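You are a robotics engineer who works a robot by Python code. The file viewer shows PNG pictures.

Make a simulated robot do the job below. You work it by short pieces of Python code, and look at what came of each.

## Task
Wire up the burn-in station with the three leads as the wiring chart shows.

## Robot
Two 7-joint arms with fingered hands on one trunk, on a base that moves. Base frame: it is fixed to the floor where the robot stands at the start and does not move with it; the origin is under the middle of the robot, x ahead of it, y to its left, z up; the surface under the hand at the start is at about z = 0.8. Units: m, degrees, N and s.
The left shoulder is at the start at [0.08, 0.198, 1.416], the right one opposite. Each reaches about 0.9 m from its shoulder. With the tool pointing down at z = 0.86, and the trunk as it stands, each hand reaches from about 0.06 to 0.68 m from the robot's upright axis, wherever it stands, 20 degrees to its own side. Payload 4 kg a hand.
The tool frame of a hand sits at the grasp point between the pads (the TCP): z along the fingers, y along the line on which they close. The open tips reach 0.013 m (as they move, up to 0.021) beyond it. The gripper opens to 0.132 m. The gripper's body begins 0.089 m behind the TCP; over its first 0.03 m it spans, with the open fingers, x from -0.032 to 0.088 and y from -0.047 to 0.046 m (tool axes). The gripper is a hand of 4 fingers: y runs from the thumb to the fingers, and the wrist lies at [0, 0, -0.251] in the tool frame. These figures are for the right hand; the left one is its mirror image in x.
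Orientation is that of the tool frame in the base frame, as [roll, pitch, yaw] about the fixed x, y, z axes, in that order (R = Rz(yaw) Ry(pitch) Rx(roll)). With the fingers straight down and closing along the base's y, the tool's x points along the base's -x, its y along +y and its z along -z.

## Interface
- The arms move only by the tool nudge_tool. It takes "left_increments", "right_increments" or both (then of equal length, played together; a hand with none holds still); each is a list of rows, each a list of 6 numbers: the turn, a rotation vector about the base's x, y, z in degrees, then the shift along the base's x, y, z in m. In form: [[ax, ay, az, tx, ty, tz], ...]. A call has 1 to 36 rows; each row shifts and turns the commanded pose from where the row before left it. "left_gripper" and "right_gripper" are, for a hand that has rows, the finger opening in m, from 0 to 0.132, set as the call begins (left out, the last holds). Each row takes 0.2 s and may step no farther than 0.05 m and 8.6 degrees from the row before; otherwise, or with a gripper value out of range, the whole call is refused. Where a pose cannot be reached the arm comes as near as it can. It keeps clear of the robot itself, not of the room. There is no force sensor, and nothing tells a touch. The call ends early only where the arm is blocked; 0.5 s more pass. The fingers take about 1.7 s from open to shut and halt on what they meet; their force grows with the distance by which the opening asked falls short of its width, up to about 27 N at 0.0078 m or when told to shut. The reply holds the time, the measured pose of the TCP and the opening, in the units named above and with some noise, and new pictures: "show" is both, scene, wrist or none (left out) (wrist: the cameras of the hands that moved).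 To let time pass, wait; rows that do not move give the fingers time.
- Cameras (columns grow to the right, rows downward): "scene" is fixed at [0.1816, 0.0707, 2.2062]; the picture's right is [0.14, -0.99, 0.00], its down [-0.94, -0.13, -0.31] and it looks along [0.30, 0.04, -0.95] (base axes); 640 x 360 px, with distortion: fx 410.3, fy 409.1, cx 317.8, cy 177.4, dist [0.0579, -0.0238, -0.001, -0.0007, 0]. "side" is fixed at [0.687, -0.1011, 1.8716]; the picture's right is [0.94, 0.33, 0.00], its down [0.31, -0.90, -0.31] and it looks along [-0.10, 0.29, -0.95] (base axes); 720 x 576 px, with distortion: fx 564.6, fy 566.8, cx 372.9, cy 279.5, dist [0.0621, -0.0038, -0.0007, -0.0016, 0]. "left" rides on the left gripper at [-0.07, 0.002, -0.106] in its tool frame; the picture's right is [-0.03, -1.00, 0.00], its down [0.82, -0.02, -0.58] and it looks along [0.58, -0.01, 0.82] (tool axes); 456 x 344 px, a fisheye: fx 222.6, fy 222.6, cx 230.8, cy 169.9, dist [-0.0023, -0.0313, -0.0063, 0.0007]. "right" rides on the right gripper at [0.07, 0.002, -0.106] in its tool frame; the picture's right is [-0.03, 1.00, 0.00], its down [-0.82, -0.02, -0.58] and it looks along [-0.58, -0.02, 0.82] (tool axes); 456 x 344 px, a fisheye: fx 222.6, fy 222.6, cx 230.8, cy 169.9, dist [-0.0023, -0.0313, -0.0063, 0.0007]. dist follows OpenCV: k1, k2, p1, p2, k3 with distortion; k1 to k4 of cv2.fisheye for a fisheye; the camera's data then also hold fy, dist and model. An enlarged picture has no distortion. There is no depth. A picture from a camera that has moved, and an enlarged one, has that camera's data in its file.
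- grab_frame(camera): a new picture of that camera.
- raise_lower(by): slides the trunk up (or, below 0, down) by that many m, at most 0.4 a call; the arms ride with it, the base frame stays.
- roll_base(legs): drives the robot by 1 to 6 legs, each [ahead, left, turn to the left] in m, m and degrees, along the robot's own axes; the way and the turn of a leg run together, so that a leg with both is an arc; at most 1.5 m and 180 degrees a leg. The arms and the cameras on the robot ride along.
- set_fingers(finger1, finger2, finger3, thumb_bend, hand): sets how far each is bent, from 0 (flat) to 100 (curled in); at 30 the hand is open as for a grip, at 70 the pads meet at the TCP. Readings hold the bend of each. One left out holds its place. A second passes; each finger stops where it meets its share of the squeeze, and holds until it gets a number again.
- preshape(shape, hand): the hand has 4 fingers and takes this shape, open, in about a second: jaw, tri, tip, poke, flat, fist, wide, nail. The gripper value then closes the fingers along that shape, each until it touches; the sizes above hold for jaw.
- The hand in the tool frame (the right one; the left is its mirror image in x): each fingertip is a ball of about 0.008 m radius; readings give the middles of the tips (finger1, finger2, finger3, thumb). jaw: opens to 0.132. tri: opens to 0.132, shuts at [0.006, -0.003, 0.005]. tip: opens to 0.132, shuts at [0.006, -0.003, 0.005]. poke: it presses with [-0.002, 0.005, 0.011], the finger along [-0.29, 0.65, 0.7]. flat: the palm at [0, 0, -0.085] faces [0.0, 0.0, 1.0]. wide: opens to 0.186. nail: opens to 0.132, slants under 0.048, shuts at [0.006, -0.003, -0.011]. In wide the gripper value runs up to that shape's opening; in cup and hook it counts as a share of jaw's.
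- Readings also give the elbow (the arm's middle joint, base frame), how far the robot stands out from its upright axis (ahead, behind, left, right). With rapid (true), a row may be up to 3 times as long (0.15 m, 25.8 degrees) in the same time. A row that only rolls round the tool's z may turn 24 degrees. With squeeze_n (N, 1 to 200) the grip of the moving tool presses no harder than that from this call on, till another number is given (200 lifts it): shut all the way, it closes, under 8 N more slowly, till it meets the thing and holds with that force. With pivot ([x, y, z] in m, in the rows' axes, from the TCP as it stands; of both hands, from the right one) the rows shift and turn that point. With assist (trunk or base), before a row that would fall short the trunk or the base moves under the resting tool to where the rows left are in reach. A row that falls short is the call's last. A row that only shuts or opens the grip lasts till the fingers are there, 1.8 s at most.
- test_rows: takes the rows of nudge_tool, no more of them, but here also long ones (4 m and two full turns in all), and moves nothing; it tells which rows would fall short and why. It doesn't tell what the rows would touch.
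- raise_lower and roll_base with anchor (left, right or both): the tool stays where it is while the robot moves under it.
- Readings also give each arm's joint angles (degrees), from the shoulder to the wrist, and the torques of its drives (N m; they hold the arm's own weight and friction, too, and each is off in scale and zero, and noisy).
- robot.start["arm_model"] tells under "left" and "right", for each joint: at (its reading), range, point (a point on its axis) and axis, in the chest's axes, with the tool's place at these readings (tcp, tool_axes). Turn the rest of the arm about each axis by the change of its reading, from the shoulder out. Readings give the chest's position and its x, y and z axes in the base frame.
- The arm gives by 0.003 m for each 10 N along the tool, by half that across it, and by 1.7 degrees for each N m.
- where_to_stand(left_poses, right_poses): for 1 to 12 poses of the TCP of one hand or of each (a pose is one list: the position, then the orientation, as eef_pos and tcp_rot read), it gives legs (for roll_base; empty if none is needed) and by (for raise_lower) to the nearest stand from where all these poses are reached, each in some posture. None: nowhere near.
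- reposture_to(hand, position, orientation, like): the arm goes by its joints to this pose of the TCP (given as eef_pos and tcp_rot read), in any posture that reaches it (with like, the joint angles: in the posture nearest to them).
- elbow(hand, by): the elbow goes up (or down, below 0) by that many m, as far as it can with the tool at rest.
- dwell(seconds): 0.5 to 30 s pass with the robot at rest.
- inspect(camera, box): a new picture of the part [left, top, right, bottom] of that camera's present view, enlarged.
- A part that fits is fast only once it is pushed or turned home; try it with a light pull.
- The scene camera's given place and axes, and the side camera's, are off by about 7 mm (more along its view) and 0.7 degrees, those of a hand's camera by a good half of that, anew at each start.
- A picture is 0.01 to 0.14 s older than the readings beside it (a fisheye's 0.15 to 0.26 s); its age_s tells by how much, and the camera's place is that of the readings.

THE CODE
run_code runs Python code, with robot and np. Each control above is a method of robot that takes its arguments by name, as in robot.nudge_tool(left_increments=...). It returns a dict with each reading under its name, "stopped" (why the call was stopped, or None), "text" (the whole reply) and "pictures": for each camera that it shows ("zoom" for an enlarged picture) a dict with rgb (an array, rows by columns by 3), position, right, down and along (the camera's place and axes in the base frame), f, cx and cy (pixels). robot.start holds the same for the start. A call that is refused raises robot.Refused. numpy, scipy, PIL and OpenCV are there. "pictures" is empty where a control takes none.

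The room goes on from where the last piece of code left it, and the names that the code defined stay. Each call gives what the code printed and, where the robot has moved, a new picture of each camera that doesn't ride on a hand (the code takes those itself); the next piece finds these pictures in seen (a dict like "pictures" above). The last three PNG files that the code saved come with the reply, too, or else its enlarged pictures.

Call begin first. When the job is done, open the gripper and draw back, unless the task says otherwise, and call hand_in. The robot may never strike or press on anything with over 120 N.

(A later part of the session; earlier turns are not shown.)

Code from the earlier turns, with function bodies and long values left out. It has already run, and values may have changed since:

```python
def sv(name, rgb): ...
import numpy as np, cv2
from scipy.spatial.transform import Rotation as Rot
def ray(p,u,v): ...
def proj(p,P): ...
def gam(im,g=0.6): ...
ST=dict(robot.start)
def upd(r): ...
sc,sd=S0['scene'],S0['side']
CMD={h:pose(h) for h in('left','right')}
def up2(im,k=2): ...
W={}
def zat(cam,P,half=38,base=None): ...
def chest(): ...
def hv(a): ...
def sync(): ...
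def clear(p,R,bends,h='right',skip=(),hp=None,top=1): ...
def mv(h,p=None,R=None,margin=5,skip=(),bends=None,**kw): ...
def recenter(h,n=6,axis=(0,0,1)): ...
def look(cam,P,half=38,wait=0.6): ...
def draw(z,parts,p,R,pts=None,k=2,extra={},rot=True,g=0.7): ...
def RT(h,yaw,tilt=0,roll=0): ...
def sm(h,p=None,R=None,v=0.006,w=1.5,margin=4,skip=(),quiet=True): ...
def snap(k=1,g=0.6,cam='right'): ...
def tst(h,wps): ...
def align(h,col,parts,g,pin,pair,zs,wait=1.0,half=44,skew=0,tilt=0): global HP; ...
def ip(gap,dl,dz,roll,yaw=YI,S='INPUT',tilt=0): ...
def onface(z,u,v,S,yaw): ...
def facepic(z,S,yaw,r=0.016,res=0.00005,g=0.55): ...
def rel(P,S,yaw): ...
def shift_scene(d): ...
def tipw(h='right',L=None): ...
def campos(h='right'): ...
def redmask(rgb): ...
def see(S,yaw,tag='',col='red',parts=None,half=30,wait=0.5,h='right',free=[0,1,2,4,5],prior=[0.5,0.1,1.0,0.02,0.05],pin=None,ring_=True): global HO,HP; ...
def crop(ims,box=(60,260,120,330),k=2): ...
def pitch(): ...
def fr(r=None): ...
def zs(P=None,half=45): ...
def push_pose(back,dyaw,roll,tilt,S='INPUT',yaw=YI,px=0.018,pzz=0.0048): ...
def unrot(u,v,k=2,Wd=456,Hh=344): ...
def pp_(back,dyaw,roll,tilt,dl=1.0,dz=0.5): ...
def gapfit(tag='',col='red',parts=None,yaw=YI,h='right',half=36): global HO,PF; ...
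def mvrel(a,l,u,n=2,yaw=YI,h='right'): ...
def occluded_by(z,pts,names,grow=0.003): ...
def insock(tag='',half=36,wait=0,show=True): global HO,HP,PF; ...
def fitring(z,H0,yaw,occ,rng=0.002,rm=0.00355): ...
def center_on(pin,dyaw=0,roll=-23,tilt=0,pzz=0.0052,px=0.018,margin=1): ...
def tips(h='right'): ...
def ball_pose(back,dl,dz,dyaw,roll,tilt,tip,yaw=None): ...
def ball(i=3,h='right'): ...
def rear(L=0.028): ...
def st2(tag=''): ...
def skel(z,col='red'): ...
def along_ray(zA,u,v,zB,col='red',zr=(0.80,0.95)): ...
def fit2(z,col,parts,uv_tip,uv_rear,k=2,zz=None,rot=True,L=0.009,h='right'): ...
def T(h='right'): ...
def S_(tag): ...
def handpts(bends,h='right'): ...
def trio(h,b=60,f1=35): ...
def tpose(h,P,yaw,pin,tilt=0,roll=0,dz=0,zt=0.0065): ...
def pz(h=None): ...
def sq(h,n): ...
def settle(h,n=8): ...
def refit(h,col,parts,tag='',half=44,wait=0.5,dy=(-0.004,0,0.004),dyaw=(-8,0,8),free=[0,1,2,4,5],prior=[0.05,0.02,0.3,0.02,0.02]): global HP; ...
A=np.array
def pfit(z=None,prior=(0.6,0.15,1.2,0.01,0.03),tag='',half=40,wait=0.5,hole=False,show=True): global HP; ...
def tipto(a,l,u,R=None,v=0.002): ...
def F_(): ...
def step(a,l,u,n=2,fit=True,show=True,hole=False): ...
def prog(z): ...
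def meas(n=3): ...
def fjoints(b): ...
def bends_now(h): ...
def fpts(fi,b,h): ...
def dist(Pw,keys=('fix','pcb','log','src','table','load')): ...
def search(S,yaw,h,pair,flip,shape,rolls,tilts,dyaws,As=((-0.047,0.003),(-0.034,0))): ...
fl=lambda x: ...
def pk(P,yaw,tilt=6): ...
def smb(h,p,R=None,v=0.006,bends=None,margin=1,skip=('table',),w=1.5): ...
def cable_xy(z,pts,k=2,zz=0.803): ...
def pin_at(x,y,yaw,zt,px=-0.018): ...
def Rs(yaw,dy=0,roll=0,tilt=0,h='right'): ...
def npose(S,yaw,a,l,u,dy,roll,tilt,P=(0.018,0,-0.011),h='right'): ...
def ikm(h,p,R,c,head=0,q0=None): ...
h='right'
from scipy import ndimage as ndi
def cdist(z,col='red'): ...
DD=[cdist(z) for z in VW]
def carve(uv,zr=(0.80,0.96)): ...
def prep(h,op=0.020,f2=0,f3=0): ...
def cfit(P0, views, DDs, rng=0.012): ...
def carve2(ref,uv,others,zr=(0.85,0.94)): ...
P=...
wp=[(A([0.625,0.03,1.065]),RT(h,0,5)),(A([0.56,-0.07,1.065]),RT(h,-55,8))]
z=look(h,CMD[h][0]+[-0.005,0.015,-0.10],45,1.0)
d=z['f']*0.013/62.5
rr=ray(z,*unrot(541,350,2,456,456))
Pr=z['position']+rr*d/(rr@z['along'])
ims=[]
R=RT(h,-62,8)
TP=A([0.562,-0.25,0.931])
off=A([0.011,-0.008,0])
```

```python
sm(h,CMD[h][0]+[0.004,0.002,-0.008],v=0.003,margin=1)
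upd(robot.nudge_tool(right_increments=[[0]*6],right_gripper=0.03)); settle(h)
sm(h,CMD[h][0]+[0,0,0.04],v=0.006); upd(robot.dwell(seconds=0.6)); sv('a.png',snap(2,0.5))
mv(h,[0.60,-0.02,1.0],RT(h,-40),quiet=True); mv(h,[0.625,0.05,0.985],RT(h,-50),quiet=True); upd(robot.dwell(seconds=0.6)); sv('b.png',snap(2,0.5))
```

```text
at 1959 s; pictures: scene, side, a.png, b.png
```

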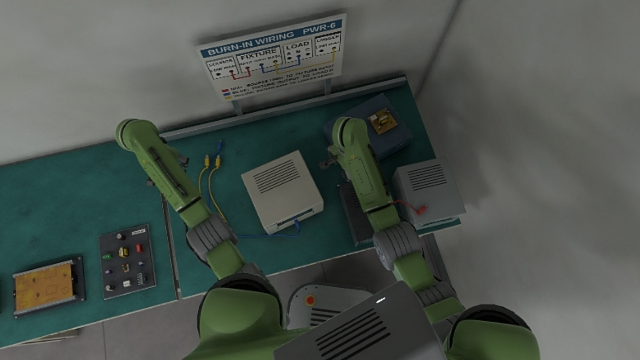

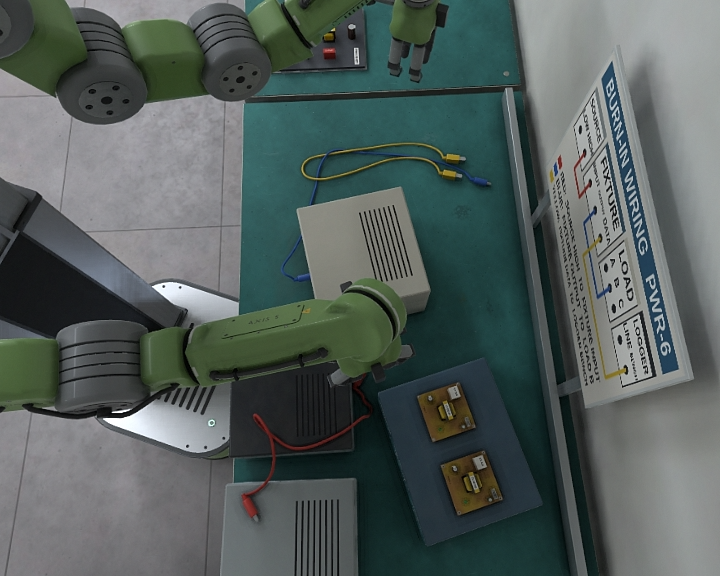

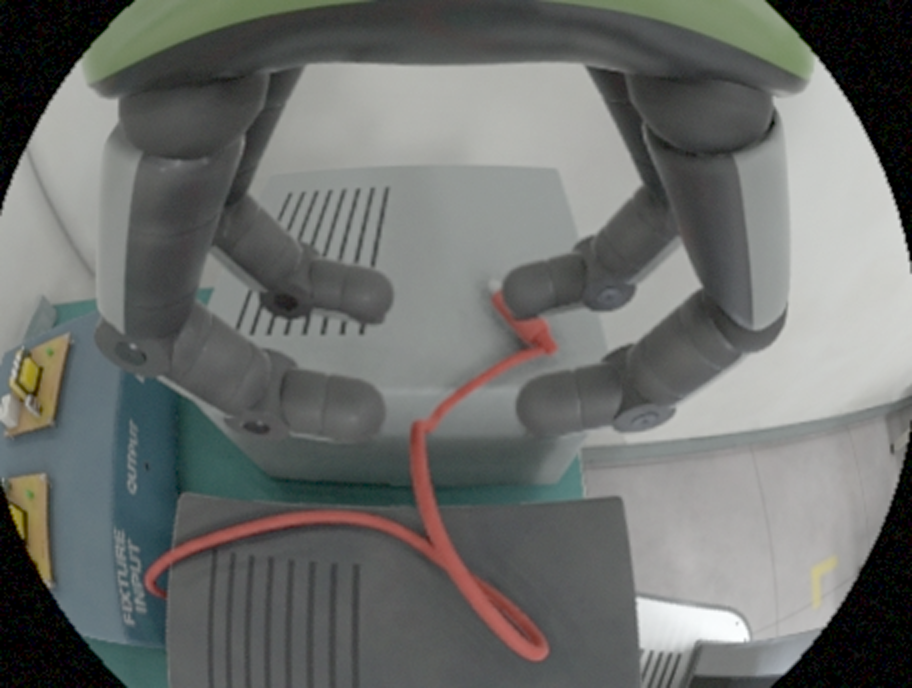

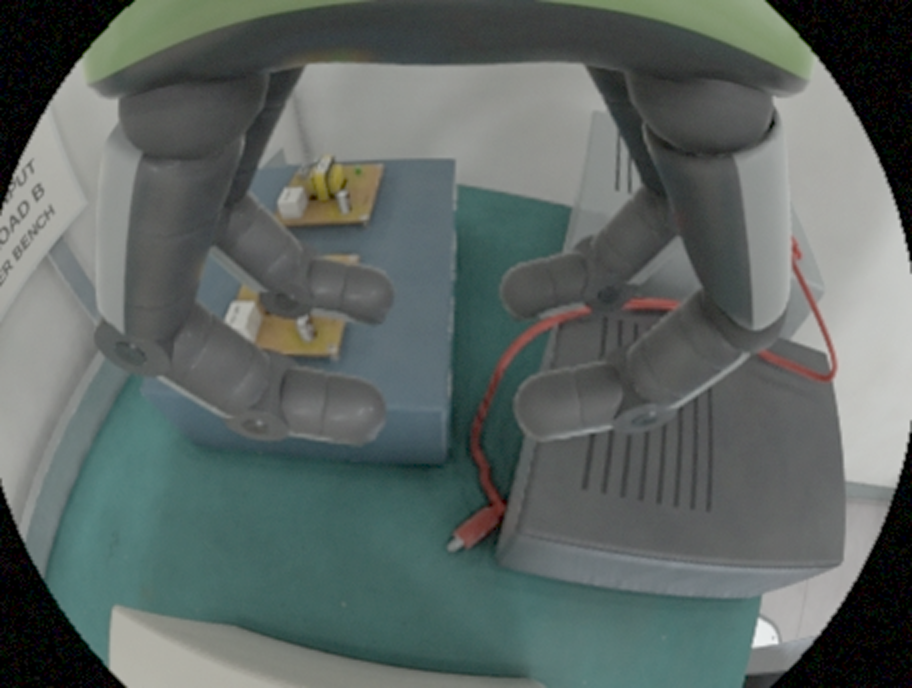

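```python
PT=A([0.632,-0.025,0.895]); VW=[]
for p,yaw_ in [([0.635,0.03,0.975],-55),([0.655,0.0,0.975],-125),([0.64,-0.03,0.975],20)]:
    mv(h,p,RT(h,yaw_),quiet=True)
    if not VW: sq(h,27); upd(robot.preshape(shape='jaw',hand=h)); settle(h)
    VW.append(look(h,PT,65))
DD=[cdist(z) for z in VW]
sv('a.png',np.hstack([draw(z,None,None,None,k=1,extra={'p':PT}) for z in VW]))
# carve a voxel grid
gx,gy,gz=np.meshgrid(np.arange(0.59,0.66,0.001),np.arange(-0.08,0.03,0.001),np.arange(0.84,0.94,0.001),indexing='ij'); P=np.c_[gx.ravel(),gy.ravel(),gz.ravel()]
sc=[]
for z,D in zip(VW,DD):
    q=proj(z,P); s=z['f']/((P-z['position'])@z['along']); sc.append(ndi.map_coordinates(D,[q[:,1],q[:,0]],order=1,cval=99)/s*1000)
sc=A(sc); S2=np.maximum(sc,-2.3)
for y in np.arange(-0.07,0.015,0.006):
    m=np.abs(P[:,1]-y)<0.0005; tot=np.minimum(S2[:,m],4).sum(0); i=tot.argmin(); print(np.round(P[m][i],3),np.round(sc[:,m][:,i],1),'wall %.0f'%(1000*(P[m][i]-[0.58,0.0596,0])@hv(22.2)))
```

```text
NOTE ['right hand out of reach, approached as far as the arm can: row 9 (row 9: joint 7 at its end (1 is at the shoulder); short by 0.004 m and 7.0 degrees)']
right at [0.6488 0.0066 0.9766] err mm [-6.2  6.6  1.6] q [-22.3, 27.1, 22.6, 57.0, 129.4, 135.2, 172.8] t 1966.4 BAD
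Traceback (most recent call last):
  File "code255", line 3, in <module>
    mv(h,p,RT(h,yaw_),quiet=True)
    ~~^^^^^^^^^^^^^^^^^^^^^^^^^^^
  File "code29", line 15, in mv
    if r['bad']: raise Halt('move fell short')
                 ^^^^^^^^^^^^^^^^^^^^^^^^^^^^^
Halt: move fell short
at 1966 s; pictures: scene, side, 2884_zoom.png
```

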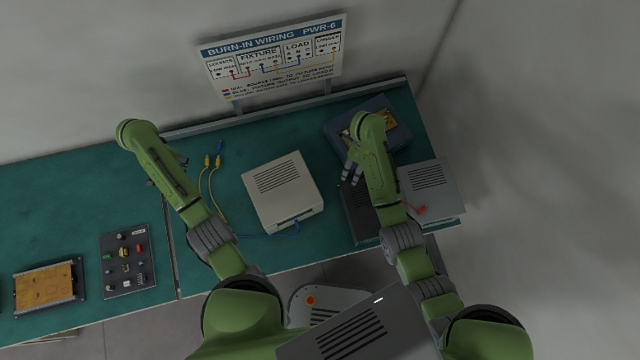

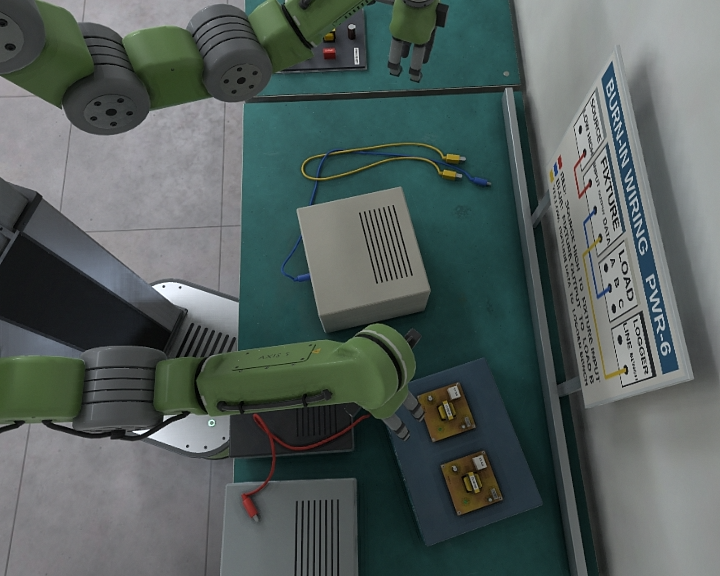

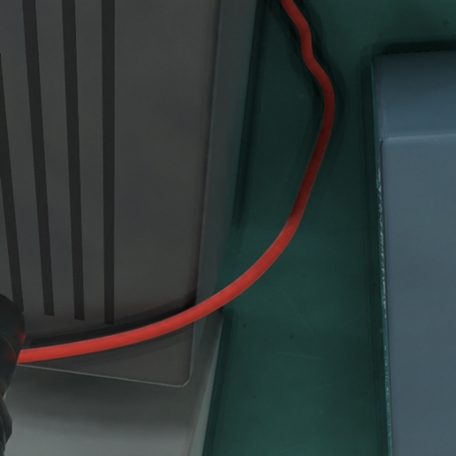

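```python
sync(); VW.append(look(h,PT,65)); mv(h,[0.64,-0.03,0.975],RT(h,20),quiet=True); VW.append(look(h,PT,65))
DD=[cdist(z) for z in VW]
sv('a.png',np.hstack([draw(z,None,None,None,k=1,extra={'p':PT}) for z in VW]))
gx,gy,gz=np.meshgrid(np.arange(0.59,0.66,0.001),np.arange(-0.08,0.03,0.001),np.arange(0.82,0.94,0.001),indexing='ij'); P=np.c_[gx.ravel(),gy.ravel(),gz.ravel()]
sc=[]
for z,D in zip(VW,DD):
    q=proj(z,P); s=z['f']/((P-z['position'])@z['along']); sc.append(ndi.map_coordinates(D,[q[:,1],q[:,0]],order=1,cval=99)/s*1000)
sc=A(sc); S2=np.maximum(sc,-2.3)
for y in np.arange(-0.07,0.015,0.006):
    m=np.abs(P[:,1]-y)<0.0005; tot=np.minimum(S2[:,m],4).sum(0); i=tot.argmin(); print(np.round(P[m][i],3),np.round(sc[:,m][:,i],1),'wall %.0f'%(1000*(P[m][i]-[0.58,0.0596,0])@hv(22.2)))
```

```text
[ 0.608 -0.07   0.918] [-2.7 -1.9 -2.3] wall -23
[ 0.614 -0.064  0.917] [-2.6 -2.  -2.4] wall -15
[ 0.619 -0.058  0.917] [-2.6 -2.  -2.4] wall -8
[ 0.623 -0.052  0.918] [-2.3 -2.3 -2.3] wall -2
[ 0.628 -0.046  0.914] [-2.9 -2.2 -2.2] wall 5
[ 0.631 -0.04   0.915] [-2.4 -2.5 -2.3] wall 10
[ 0.634 -0.034  0.913] [-2.3 -2.4 -2.3] wall 15
[ 0.638 -0.028  0.905] [-1.7 -2.5 -2.2] wall 21
[ 0.646 -0.022  0.876] [-2.2 -0.5 -2.3] wall 30
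[ 0.646 -0.016  0.85 ] [-0.7 -2.1 -2. ] wall 33
[ 0.647 -0.01   0.832] [-1.4 -1.4 -2.1] wall 36
[ 0.646 -0.004  0.82 ] [-2.1 -1.5 -2.1] wall 37
[0.643 0.002 0.82 ] [-2.2 -1.4  1.7] wall 37
[0.636 0.008 0.82 ] [-1.5 -2.3  4.8] wall 32
[0.626 0.014 0.82 ] [-2.  -1.6 13.2] wall 25
at 1972 s; pictures: scene, side, a.png
```

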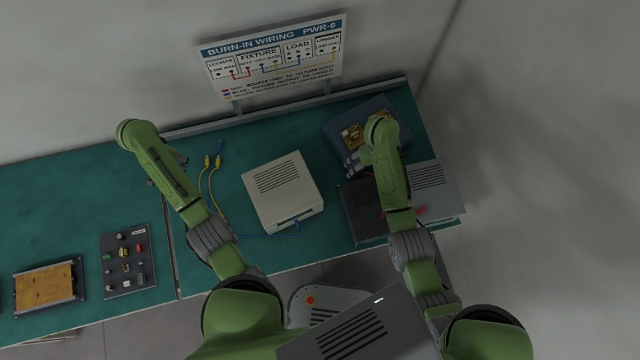

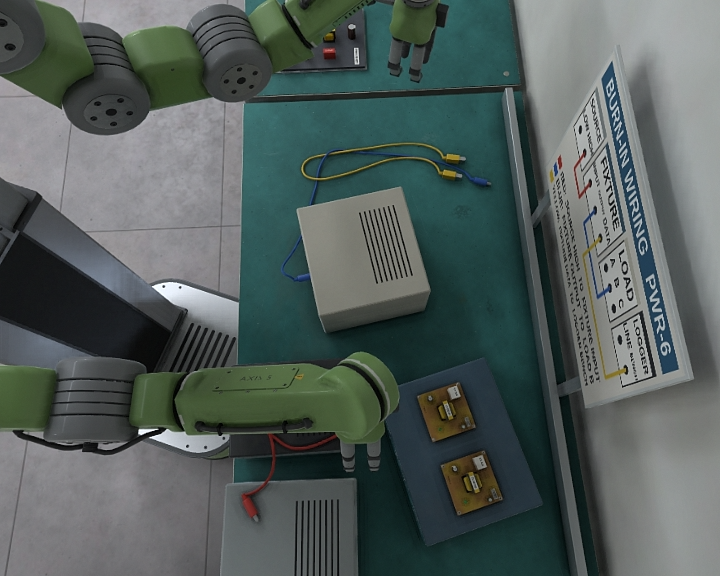

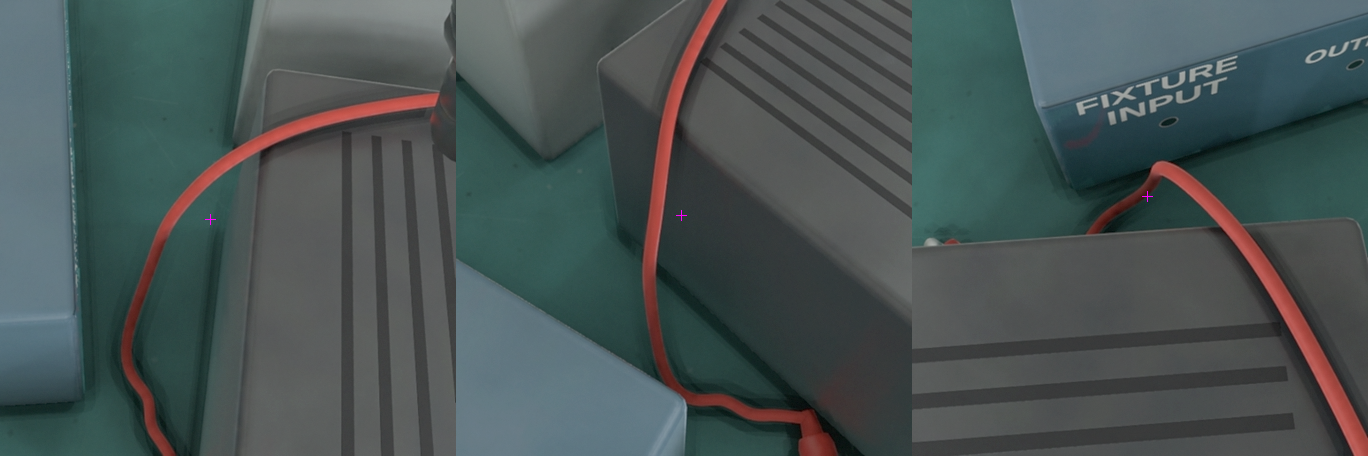

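```python
for zz in (0.895,0.900,0.905,0.909):
    m=np.abs(P[:,2]-zz)<0.0005; tot=np.minimum(S2[:,m],4).sum(0); w_=np.exp(-(tot-tot.min())/0.4); print(np.round((P[m]*w_[:,None]).sum(0)/w_.sum(),4))
m=np.abs(P[:,2]-0.905)<0.0005; tot=np.minimum(S2[:,m],4).sum(0); w_=np.exp(-(tot-tot.min())/0.4); PC=(P[m]*w_[:,None]).sum(0)/w_.sum()
sq(h,27); upd(robot.preshape(shape='nail',hand=h)); upd(robot.nudge_tool(right_increments=[[0]*6],right_gripper=0.020)); settle(h)
ims=[]; R=RT(h,36,6); p=PC-R@[0.018,0,-0.0105]; print(clear(p,R,bends_now(h),h,top=2))
mv(h,p+[0,0,0.04],R,quiet=True); recenter(h,4); sm(h,p+[0,0,0.012],R,margin=2); sm(h,p,R,v=0.003,margin=2)
z=look(h,PC,50); ims.append(draw(z,None,None,None,k=1,extra={'c':PC}))
upd(robot.nudge_tool(right_increments=[[0]*6],right_gripper=0.0,squeeze_n=7)); print(settle(h))
z=look(h,PC,50); ims.append(draw(z,None,None,None,k=1,extra={'c':PC}))
sm(h,p+[0,0,0.025],v=0.004,margin=2); z=look(h,PC+[0,0,0.025],50); ims.append(draw(z,None,None,None,k=1)); print(T(h))
sv('a.png',np.hstack(ims))
```

```text
[ 0.6411 -0.0259  0.895 ]
[ 0.6395 -0.0278  0.9   ]
[ 0.6376 -0.03    0.905 ]
[ 0.6345 -0.035   0.909 ]
[(0.7, 'log', 'f1.1'), (14.3, 'fix', 'f2.2')]
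recenter [-0.6 -0.6  0.4] [-0.07  0.26 -0.09] sd [1.  0.5 0.6]
Traceback (most recent call last):
  File "code257", line 6, in <module>
    mv(h,p+[0,0,0.04],R,quiet=True); recenter(h,4); sm(h,p+[0,0,0.012],R,margin=2); sm(h,p,R,v=0.003,margin=2)
                                                                                    ~~^^^^^^^^^^^^^^^^^^^^^^^^
  File "code79", line 5, in sm
    if c[0]<margin: raise Halt('clearance %s'%(c,))
                    ^^^^^^^^^^^^^^^^^^^^^^^^^^^^^^^
Halt: clearance (0.7, 'log', 'f1.1')
at 1984 s; pictures: scene, side
```

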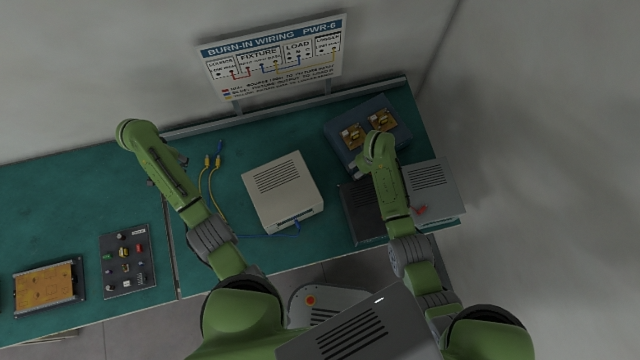

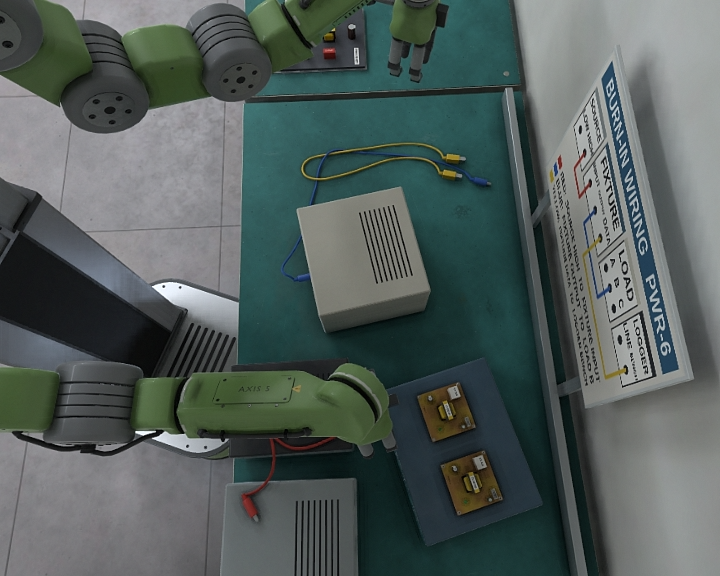

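```python
R=RT(h,26,6); p=PC-R@[0.018,0,-0.0105]; print(clear(p,R,bends_now(h),h,top=2))
sm(h,p+[0,0,0.012],R,margin=2); sm(h,p,R,v=0.003,margin=2)
z=look(h,PC,50); ims.append(draw(z,None,None,None,k=1,extra={'c':PC}))
upd(robot.nudge_tool(right_increments=[[0]*6],right_gripper=0.0,squeeze_n=7)); print(settle(h))
z=look(h,PC,50); ims.append(draw(z,None,None,None,k=1,extra={'c':PC}))
sm(h,p+[0,0,0.025],v=0.004,margin=2); z=look(h,PC+[0,0,0.025],50); ims.append(draw(z,None,None,None,k=1)); print(T(h))
sv('a.png',np.hstack(ims))
```

```text
[(7.0, 'log', 'f1.1'), (14.1, 'fix', 'f2.2')]
[[17.7, 6.6, -9.3], [-17.6, 6.4, -10.2], [-18.3, -5.2, -10.3], [17.8, -7.1, -8.5]]
[[18.0, 6.7, -8.4], [-17.6, 6.4, -10.2], [-18.3, -5.2, -10.3], [17.8, -7.1, -8.5]]
at 1997 s; pictures: scene, side, a.png
```

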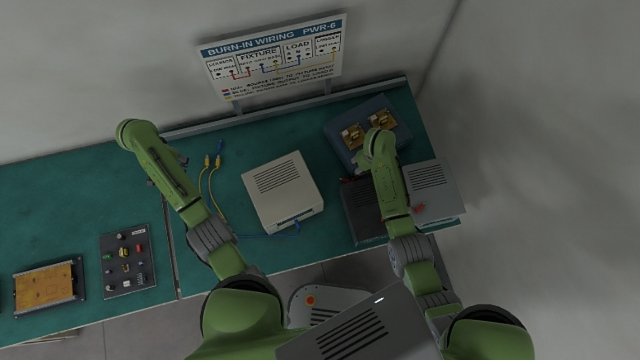

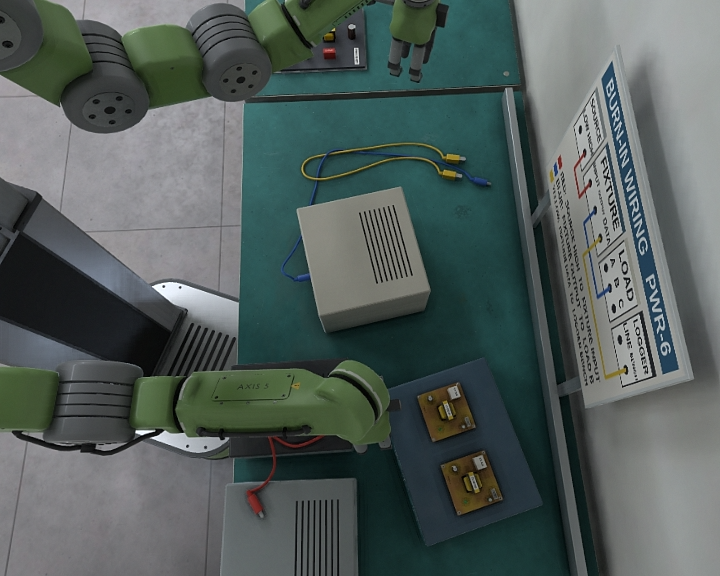

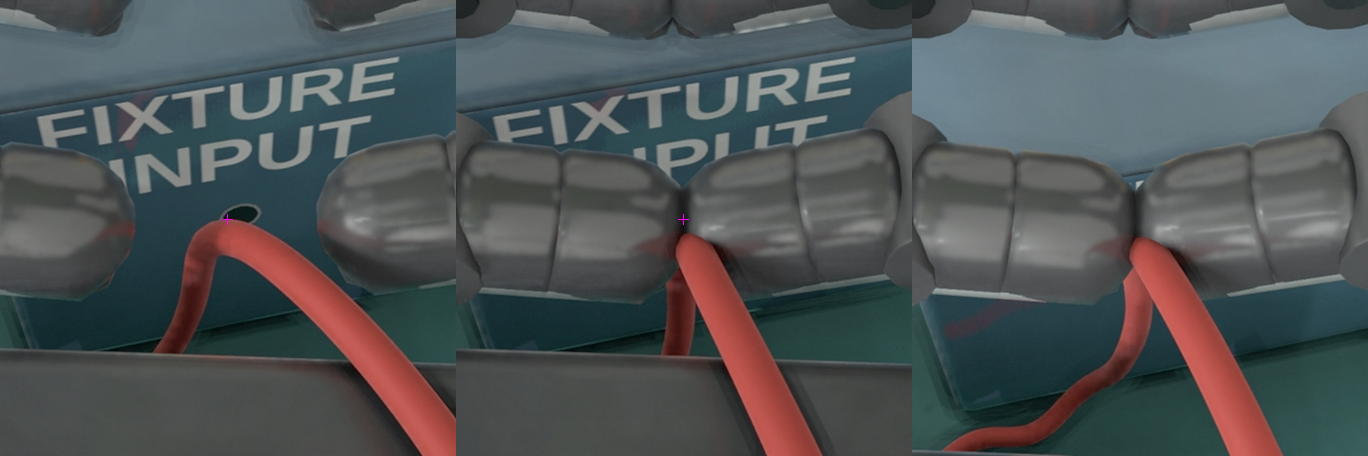

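```python
ims=[]; print(chest()[0],ST['trunk travel left (down, up)'])
wp=[(A([0.645,0.0,1.0]),RT(h,26,6)),(A([0.65,0.01,1.105]),RT(h,26,8))]; print(tst(h,wp))
for p,R in wp: sm(h,p,R,v=0.005); upd(robot.dwell(seconds=0.6)); ims.append(snap(1,0.5))
print(T(h),ST['right_joint angles'],chest()[0]); sv('a.png',up2(np.hstack(ims),2))
z=look(h,CMD[h][0]+[-0.01,-0.005,-0.15],45,0.6); sv('b.png',draw(z,None,None,None))
```

```text
[0.0763 0.0027 1.4116] [-0.821, 0.019]
every row is in reach
[[18.0, 6.7, -8.4], [-17.6, 6.4, -10.2], [-18.3, -5.2, -10.3], [17.8, -7.1, -8.5]] [-22.1, 15.1, 58.8, 45.5, 123.1, 144.9, 28.9] [0.0762 0.0028 1.4116]
at 2012 s; pictures: scene, side, a.png, b.png
```

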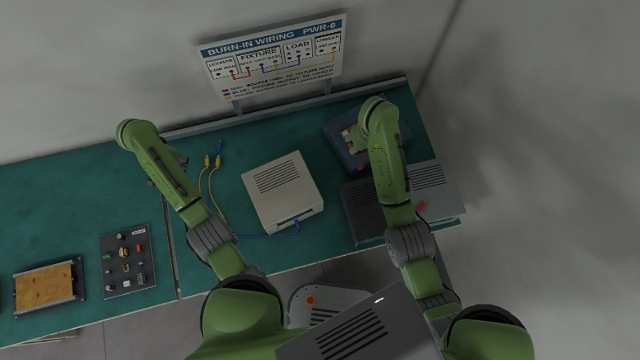

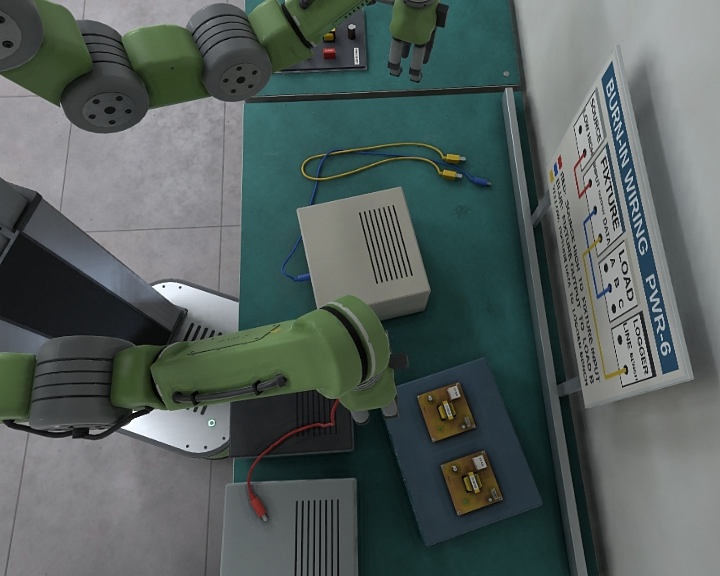

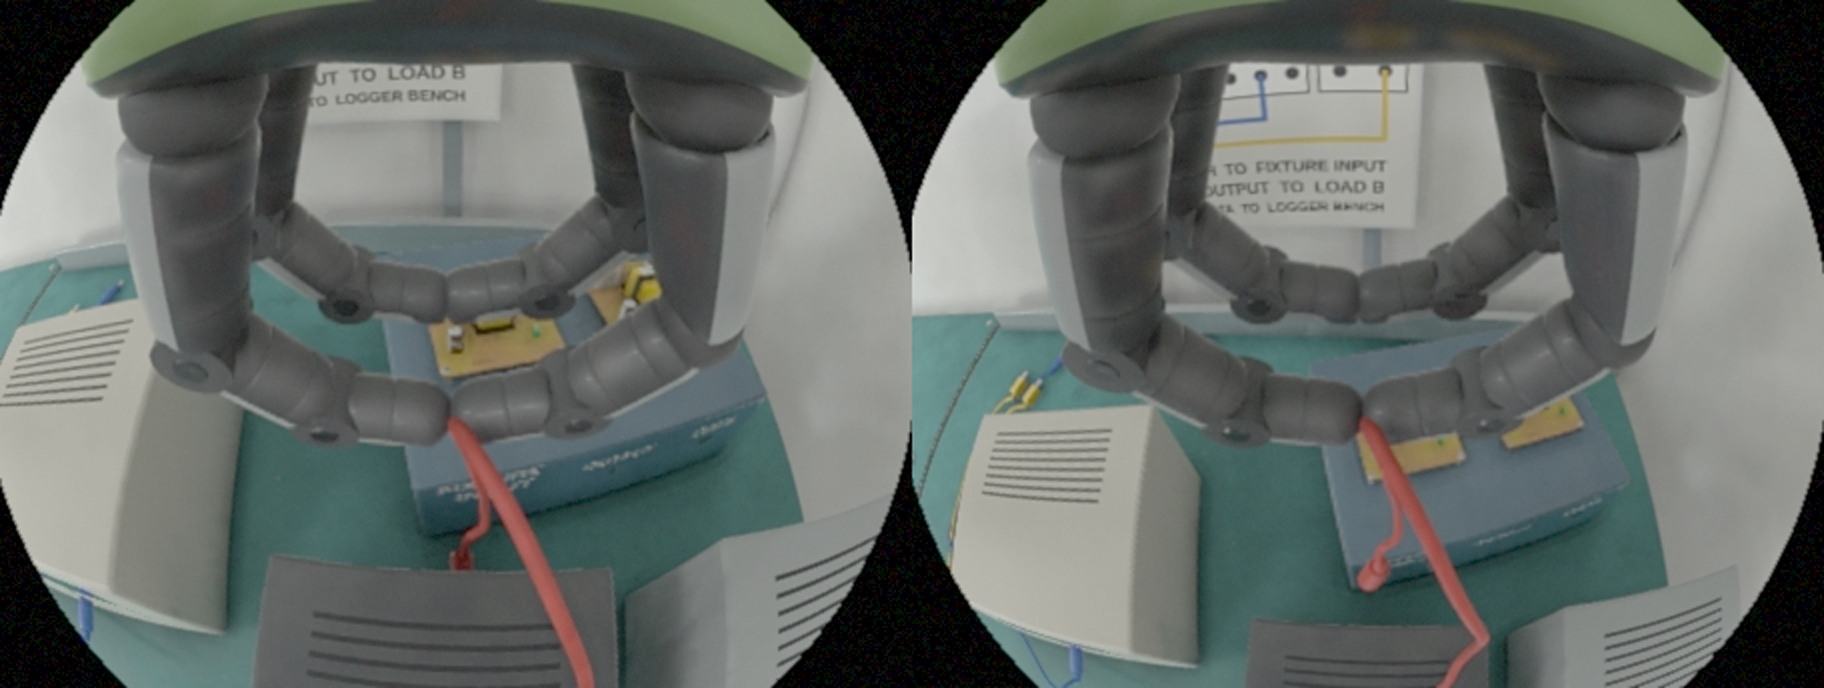

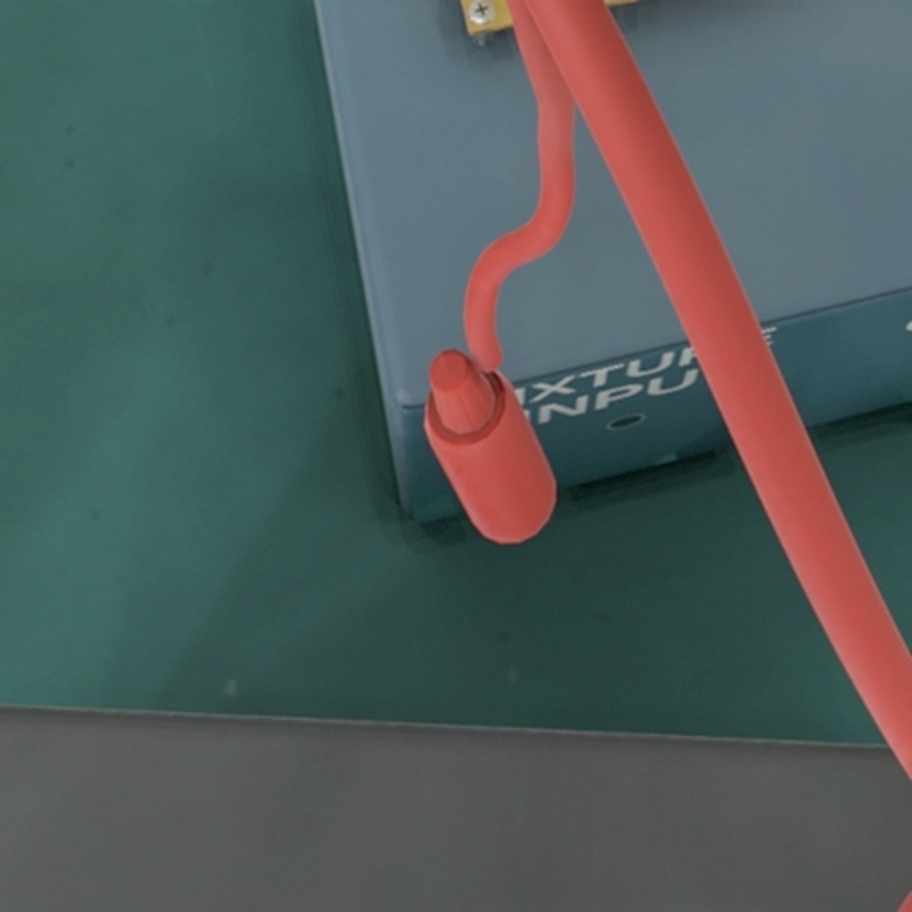

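```python
d=z['f']*0.013/43; rr=ray(z,*unrot(468,412,2,456,456)); Pr=z['position']+rr*d/(rr@z['along']); off=Pr-CMD[h][0]; print('rear',Pr,'rel hand',off)
Lh=-off[2]+0.036; print('hang',Lh)
ims=[]; R=RT(h,24,8); TP=A([0.592,-0.005,0.9105]); o=-A([off[0],off[1],0])
wp=[(TP+o+[0,0,Lh+0.012],R)]+[(TP+o*(1-ang/120)+hv(202)*rad*np.sin(np.radians(ang))+[0,0,rad*np.cos(np.radians(ang))],RT(h,24,8-ang*0.1)) for ang,rad in ((0,Lh-0.003),(22,Lh-0.004),(45,Lh-0.008),(65,Lh-0.016),(78,Lh-0.022))]
print(np.round([w[0] for w in wp],3),tst(h,wp))
for i,(p,R) in enumerate(wp[:4]):
    sm(h,p,R,v=0.005,margin=3)
    if i in(1,2,3): upd(robot.dwell(seconds=0.6)); ims.append(snap(1,0.5))
sv('a.png',np.hstack(ims))
```

```text
rear [0.6452 0.0048 0.9253] rel hand [-0.0048 -0.0052 -0.1797]
hang 0.21566827532829855
[[ 0.597  0.     1.138]
 [ 0.597  0.     1.123]
 [ 0.522 -0.03   1.107]
 [ 0.459 -0.057  1.057]
 [ 0.426 -0.07   0.995]
 [ 0.418 -0.074  0.951]] every row is in reach
at 2035 s; pictures: scene, side, a.png
```

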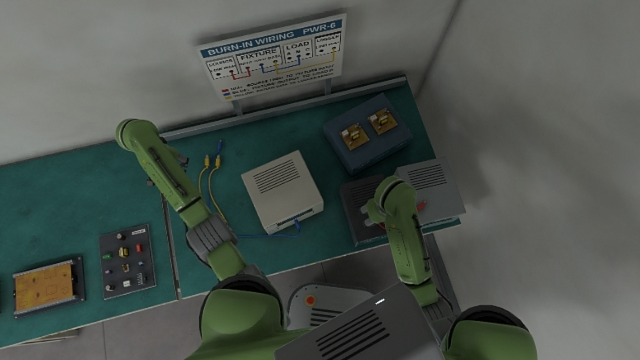

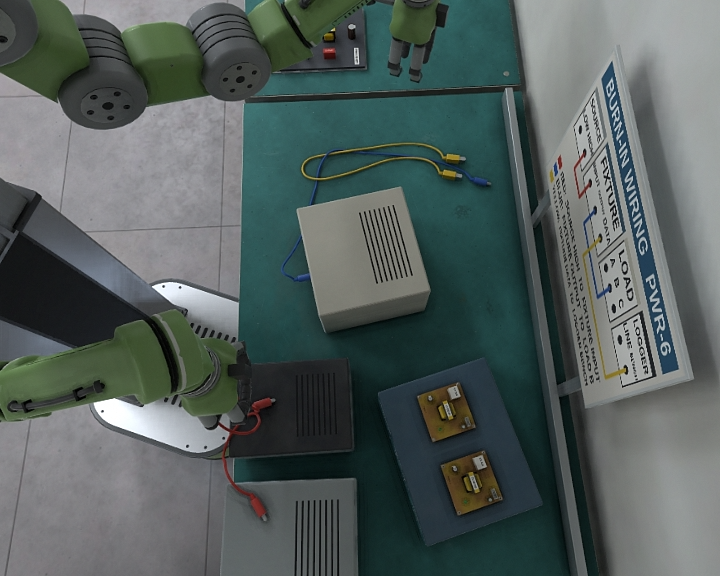

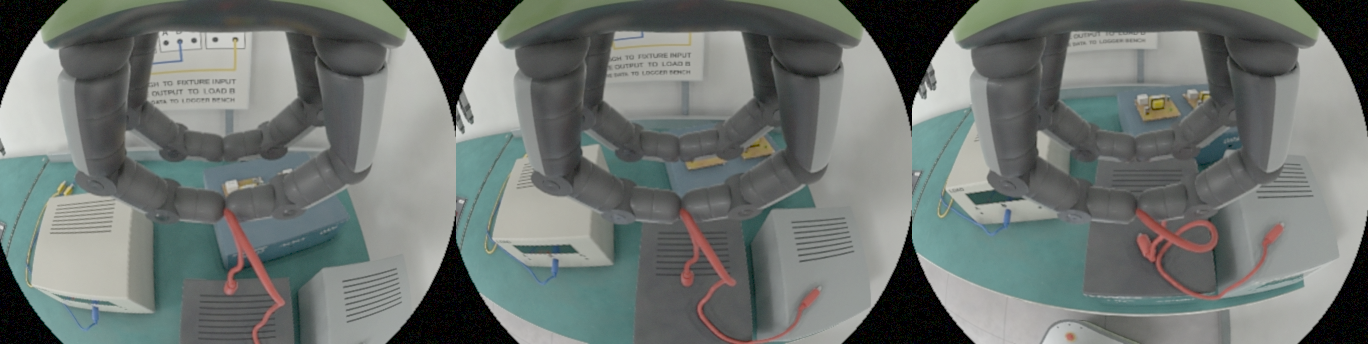

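```python
ims=[]; ims.append(gam(zat('side',A([0.48,-0.1,0.93]),70)['rgb'],0.6))
sm(h,[0.52,-0.06,1.0],RT(h,24,0),v=0.005); upd(robot.dwell(seconds=0.6)); sv('b.png',snap(2,0.5))
sm(h,[0.60,-0.06,0.985],RT(h,24,0),v=0.005); upd(robot.dwell(seconds=0.6)); ims.append(gam(zat('side',A([0.50,-0.1,0.93]),70)['rgb'],0.6)); sv('c.png',snap(2,0.5))
sv('a.png',np.hstack(ims))
```

```text
at 2046 s; pictures: scene, side, b.png, c.png, a.png
```

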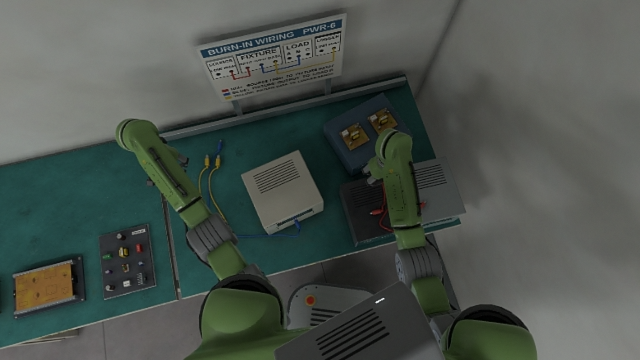

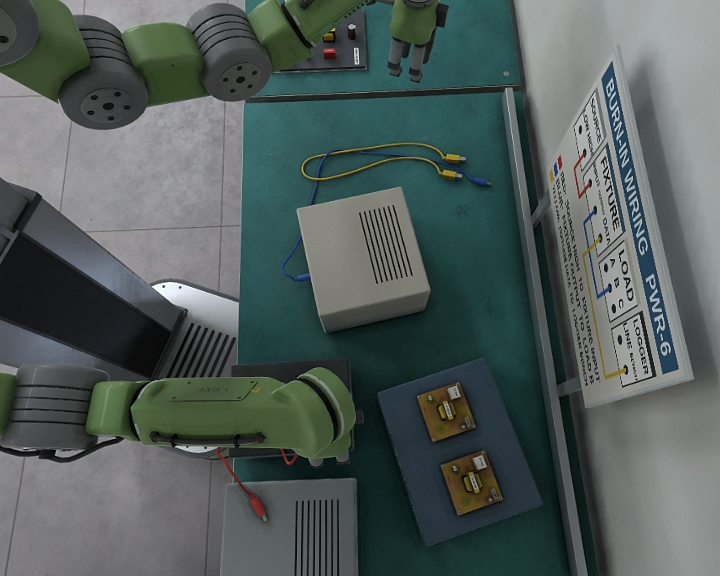

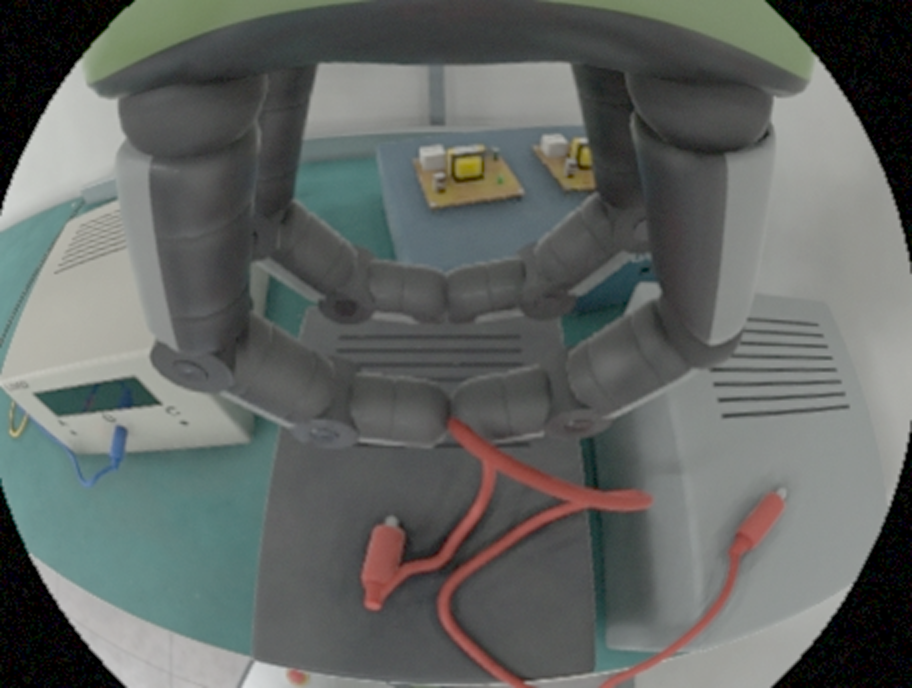

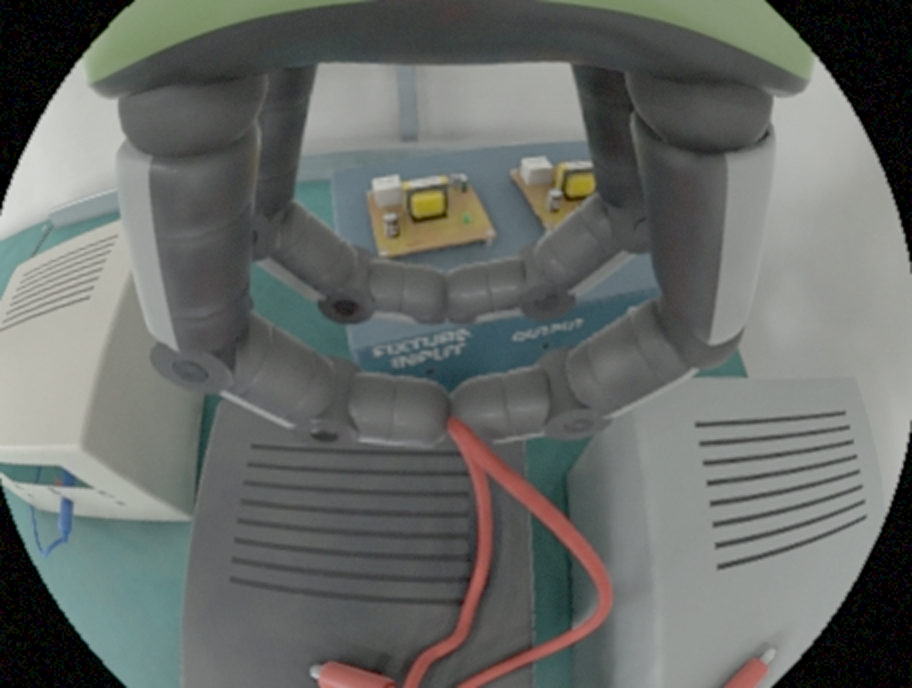

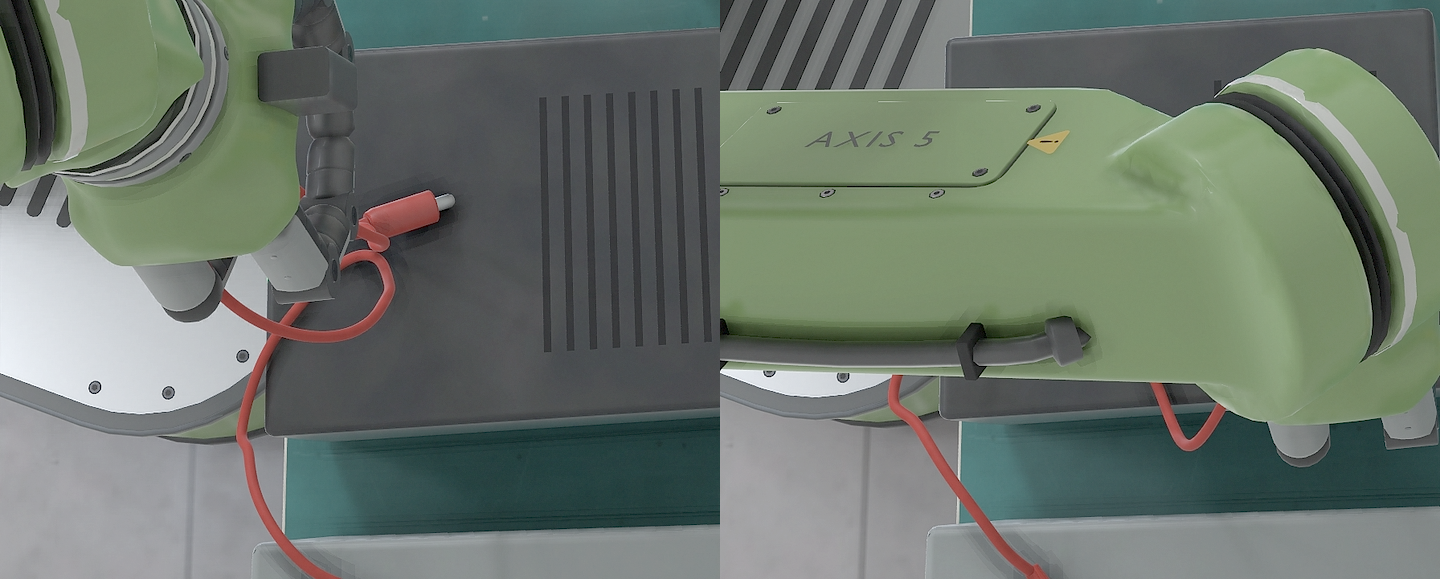

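```python
sm(h,[0.635,-0.06,0.94],RT(h,24,0),v=0.005); upd(robot.nudge_tool(right_increments=[[0]*6],right_gripper=0.035)); settle(h)
sm(h,CMD[h][0]+[0.01,0,0.05],v=0.006); upd(robot.dwell(seconds=0.6))
mv(h,[0.55,-0.12,1.04],RT(h,0),quiet=True); sq(h,27); upd(robot.preshape(shape='jaw',hand=h)); settle(h); sv('a.png',snap(2,0.5))
mv(h,[0.55,-0.34,1.05],RT(h,0),quiet=True); sv('b.png',gam(zat('side',A([0.53,-0.1,0.92]),80)['rgb'],0.6))
```

```text
at 2063 s; pictures: scene, side, a.png, b.png
```

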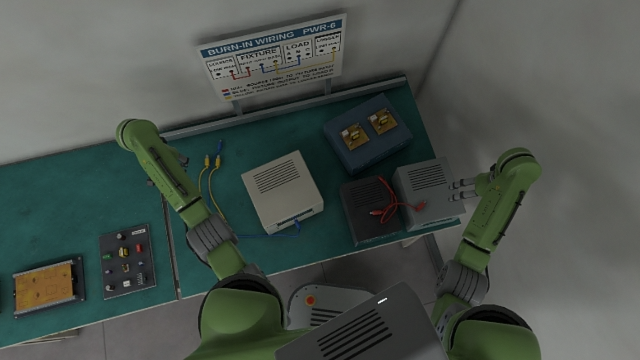

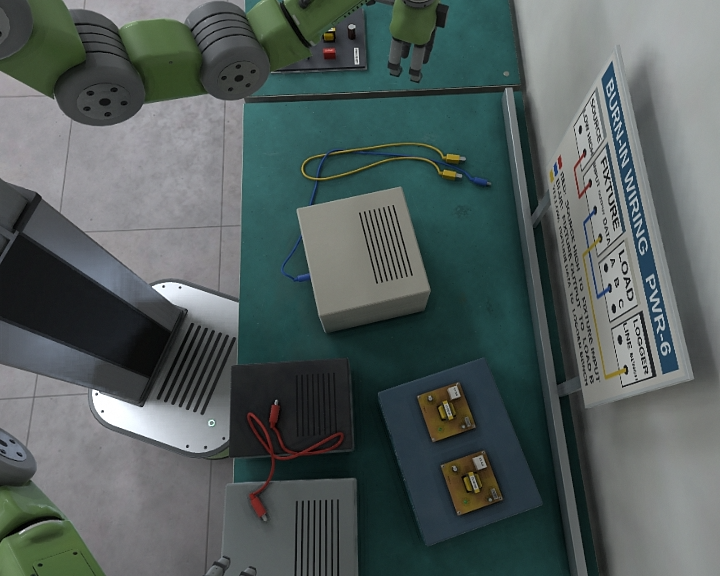

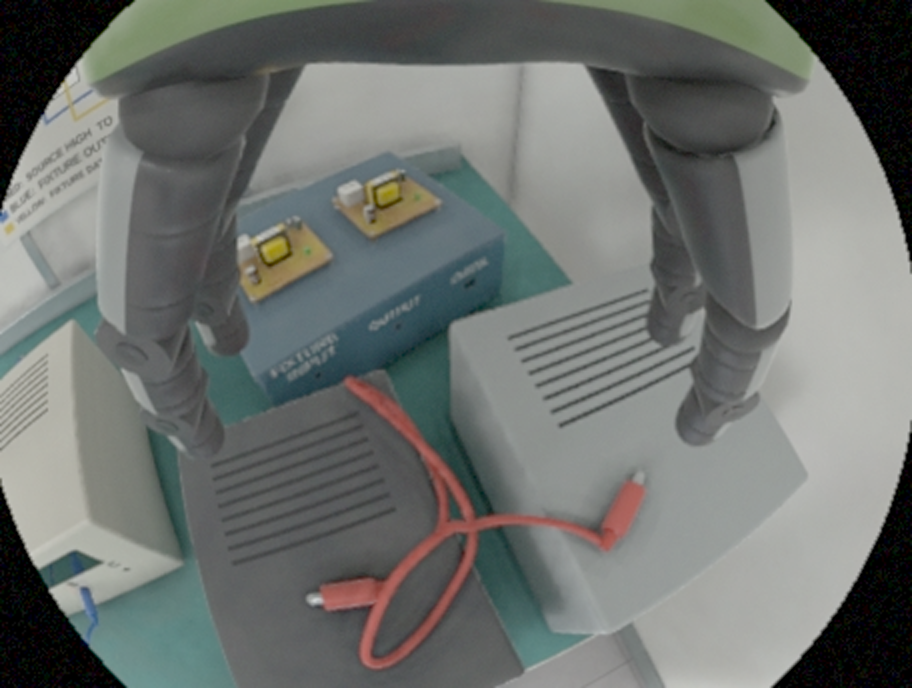

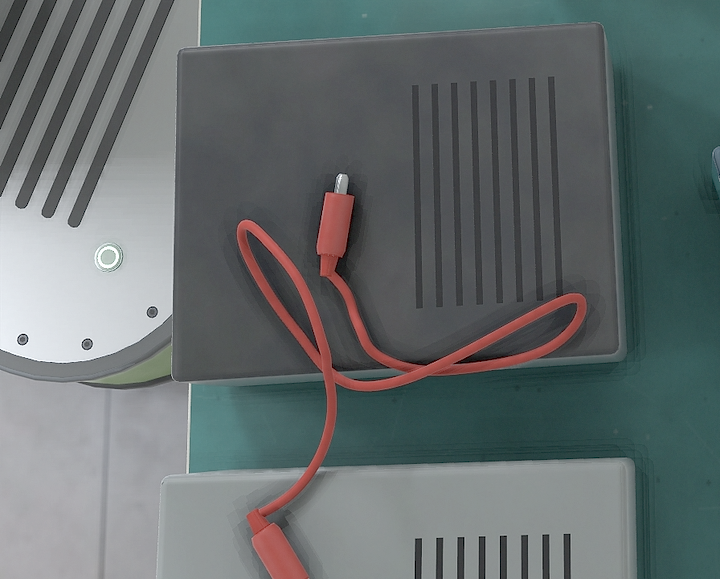

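```python
YH=20.5; PF_=(-0.018,0,-0.011)
wp=[(A([0.50,-0.21,0.99]),RT(h,-40)),(A([0.495,-0.195,0.927]),RT(h,-40)),(A([0.47,-0.25,0.96]),RT(h,0)),npose(W['HIGH'],YH,-70,0,100,0,0,0,PF_),npose(W['HIGH'],YH,-70,0,0,0,0,0,PF_),npose(W['HIGH'],YH,-26,0,0,0,0,0,PF_)]
for bx in (0.075,0.0,-0.05):
    D=A([bx-0.075,0,0]); print(bx,tst(h,[(p-D,R) for p,R in wp]))
    for cz in (1.41,1.33): print('   ',cz,[ikm(h,p,R,(bx,0,cz),0,[0,0,50,60,125,135,20])[:2] for p,R in (wp[1],wp[3],wp[5])])
print(clear(*npose(W['HIGH'],YH,-33,0,0,0,0,0,PF_),[('n',0.01)]*4,h,top=2))
```

```text
0.075 every row is in reach
    1.41 [(31, [-1, -28, 58, 74, 131, 133, 82]), (28, [26, -34, 59, 82, 129, 135, -7]), (25, [21, -5, 10, 93, 138, 121, 7])]
    1.33 [(15, [-1, -34, 78, 69, 120, 148, 70]), (13, [26, -43, 80, 76, 117, 151, -19]), (31, [21, -26, 54, 76, 132, 131, 1])]
0.0 every row is in reach
    1.41 [(31, [-1, -8, 49, 63, 132, 131, 83]), (31, [21, -20, 58, 66, 131, 132, 0]), (23, [17, 8, 9, 78, 141, 117, 13])]
    1.33 [(21, [-1, -15, 72, 53, 124, 143, 75]), (16, [21, -25, 77, 60, 120, 147, -11]), (31, [17, -6, 42, 68, 132, 131, 5])]
-0.05 every row is in reach
    1.41 [(31, [-1, 9, 32, 63, 132, 131, 83]), (31, [19, -7, 51, 60, 132, 131, 3]), (20, [15, 17, 8, 66, 144, 112, 18])]
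    1.33 [(27, [-1, -1, 65, 43, 128, 137, 79]), (21, [19, -12, 72, 50, 124, 143, -5]), (31, [15, 11, 24, 69, 132, 131, 7])]
[(8.5, 'src', 'blk'), (41.5, 'table', 'f3.2')]
at 2063 s; pictures: scene, side
```

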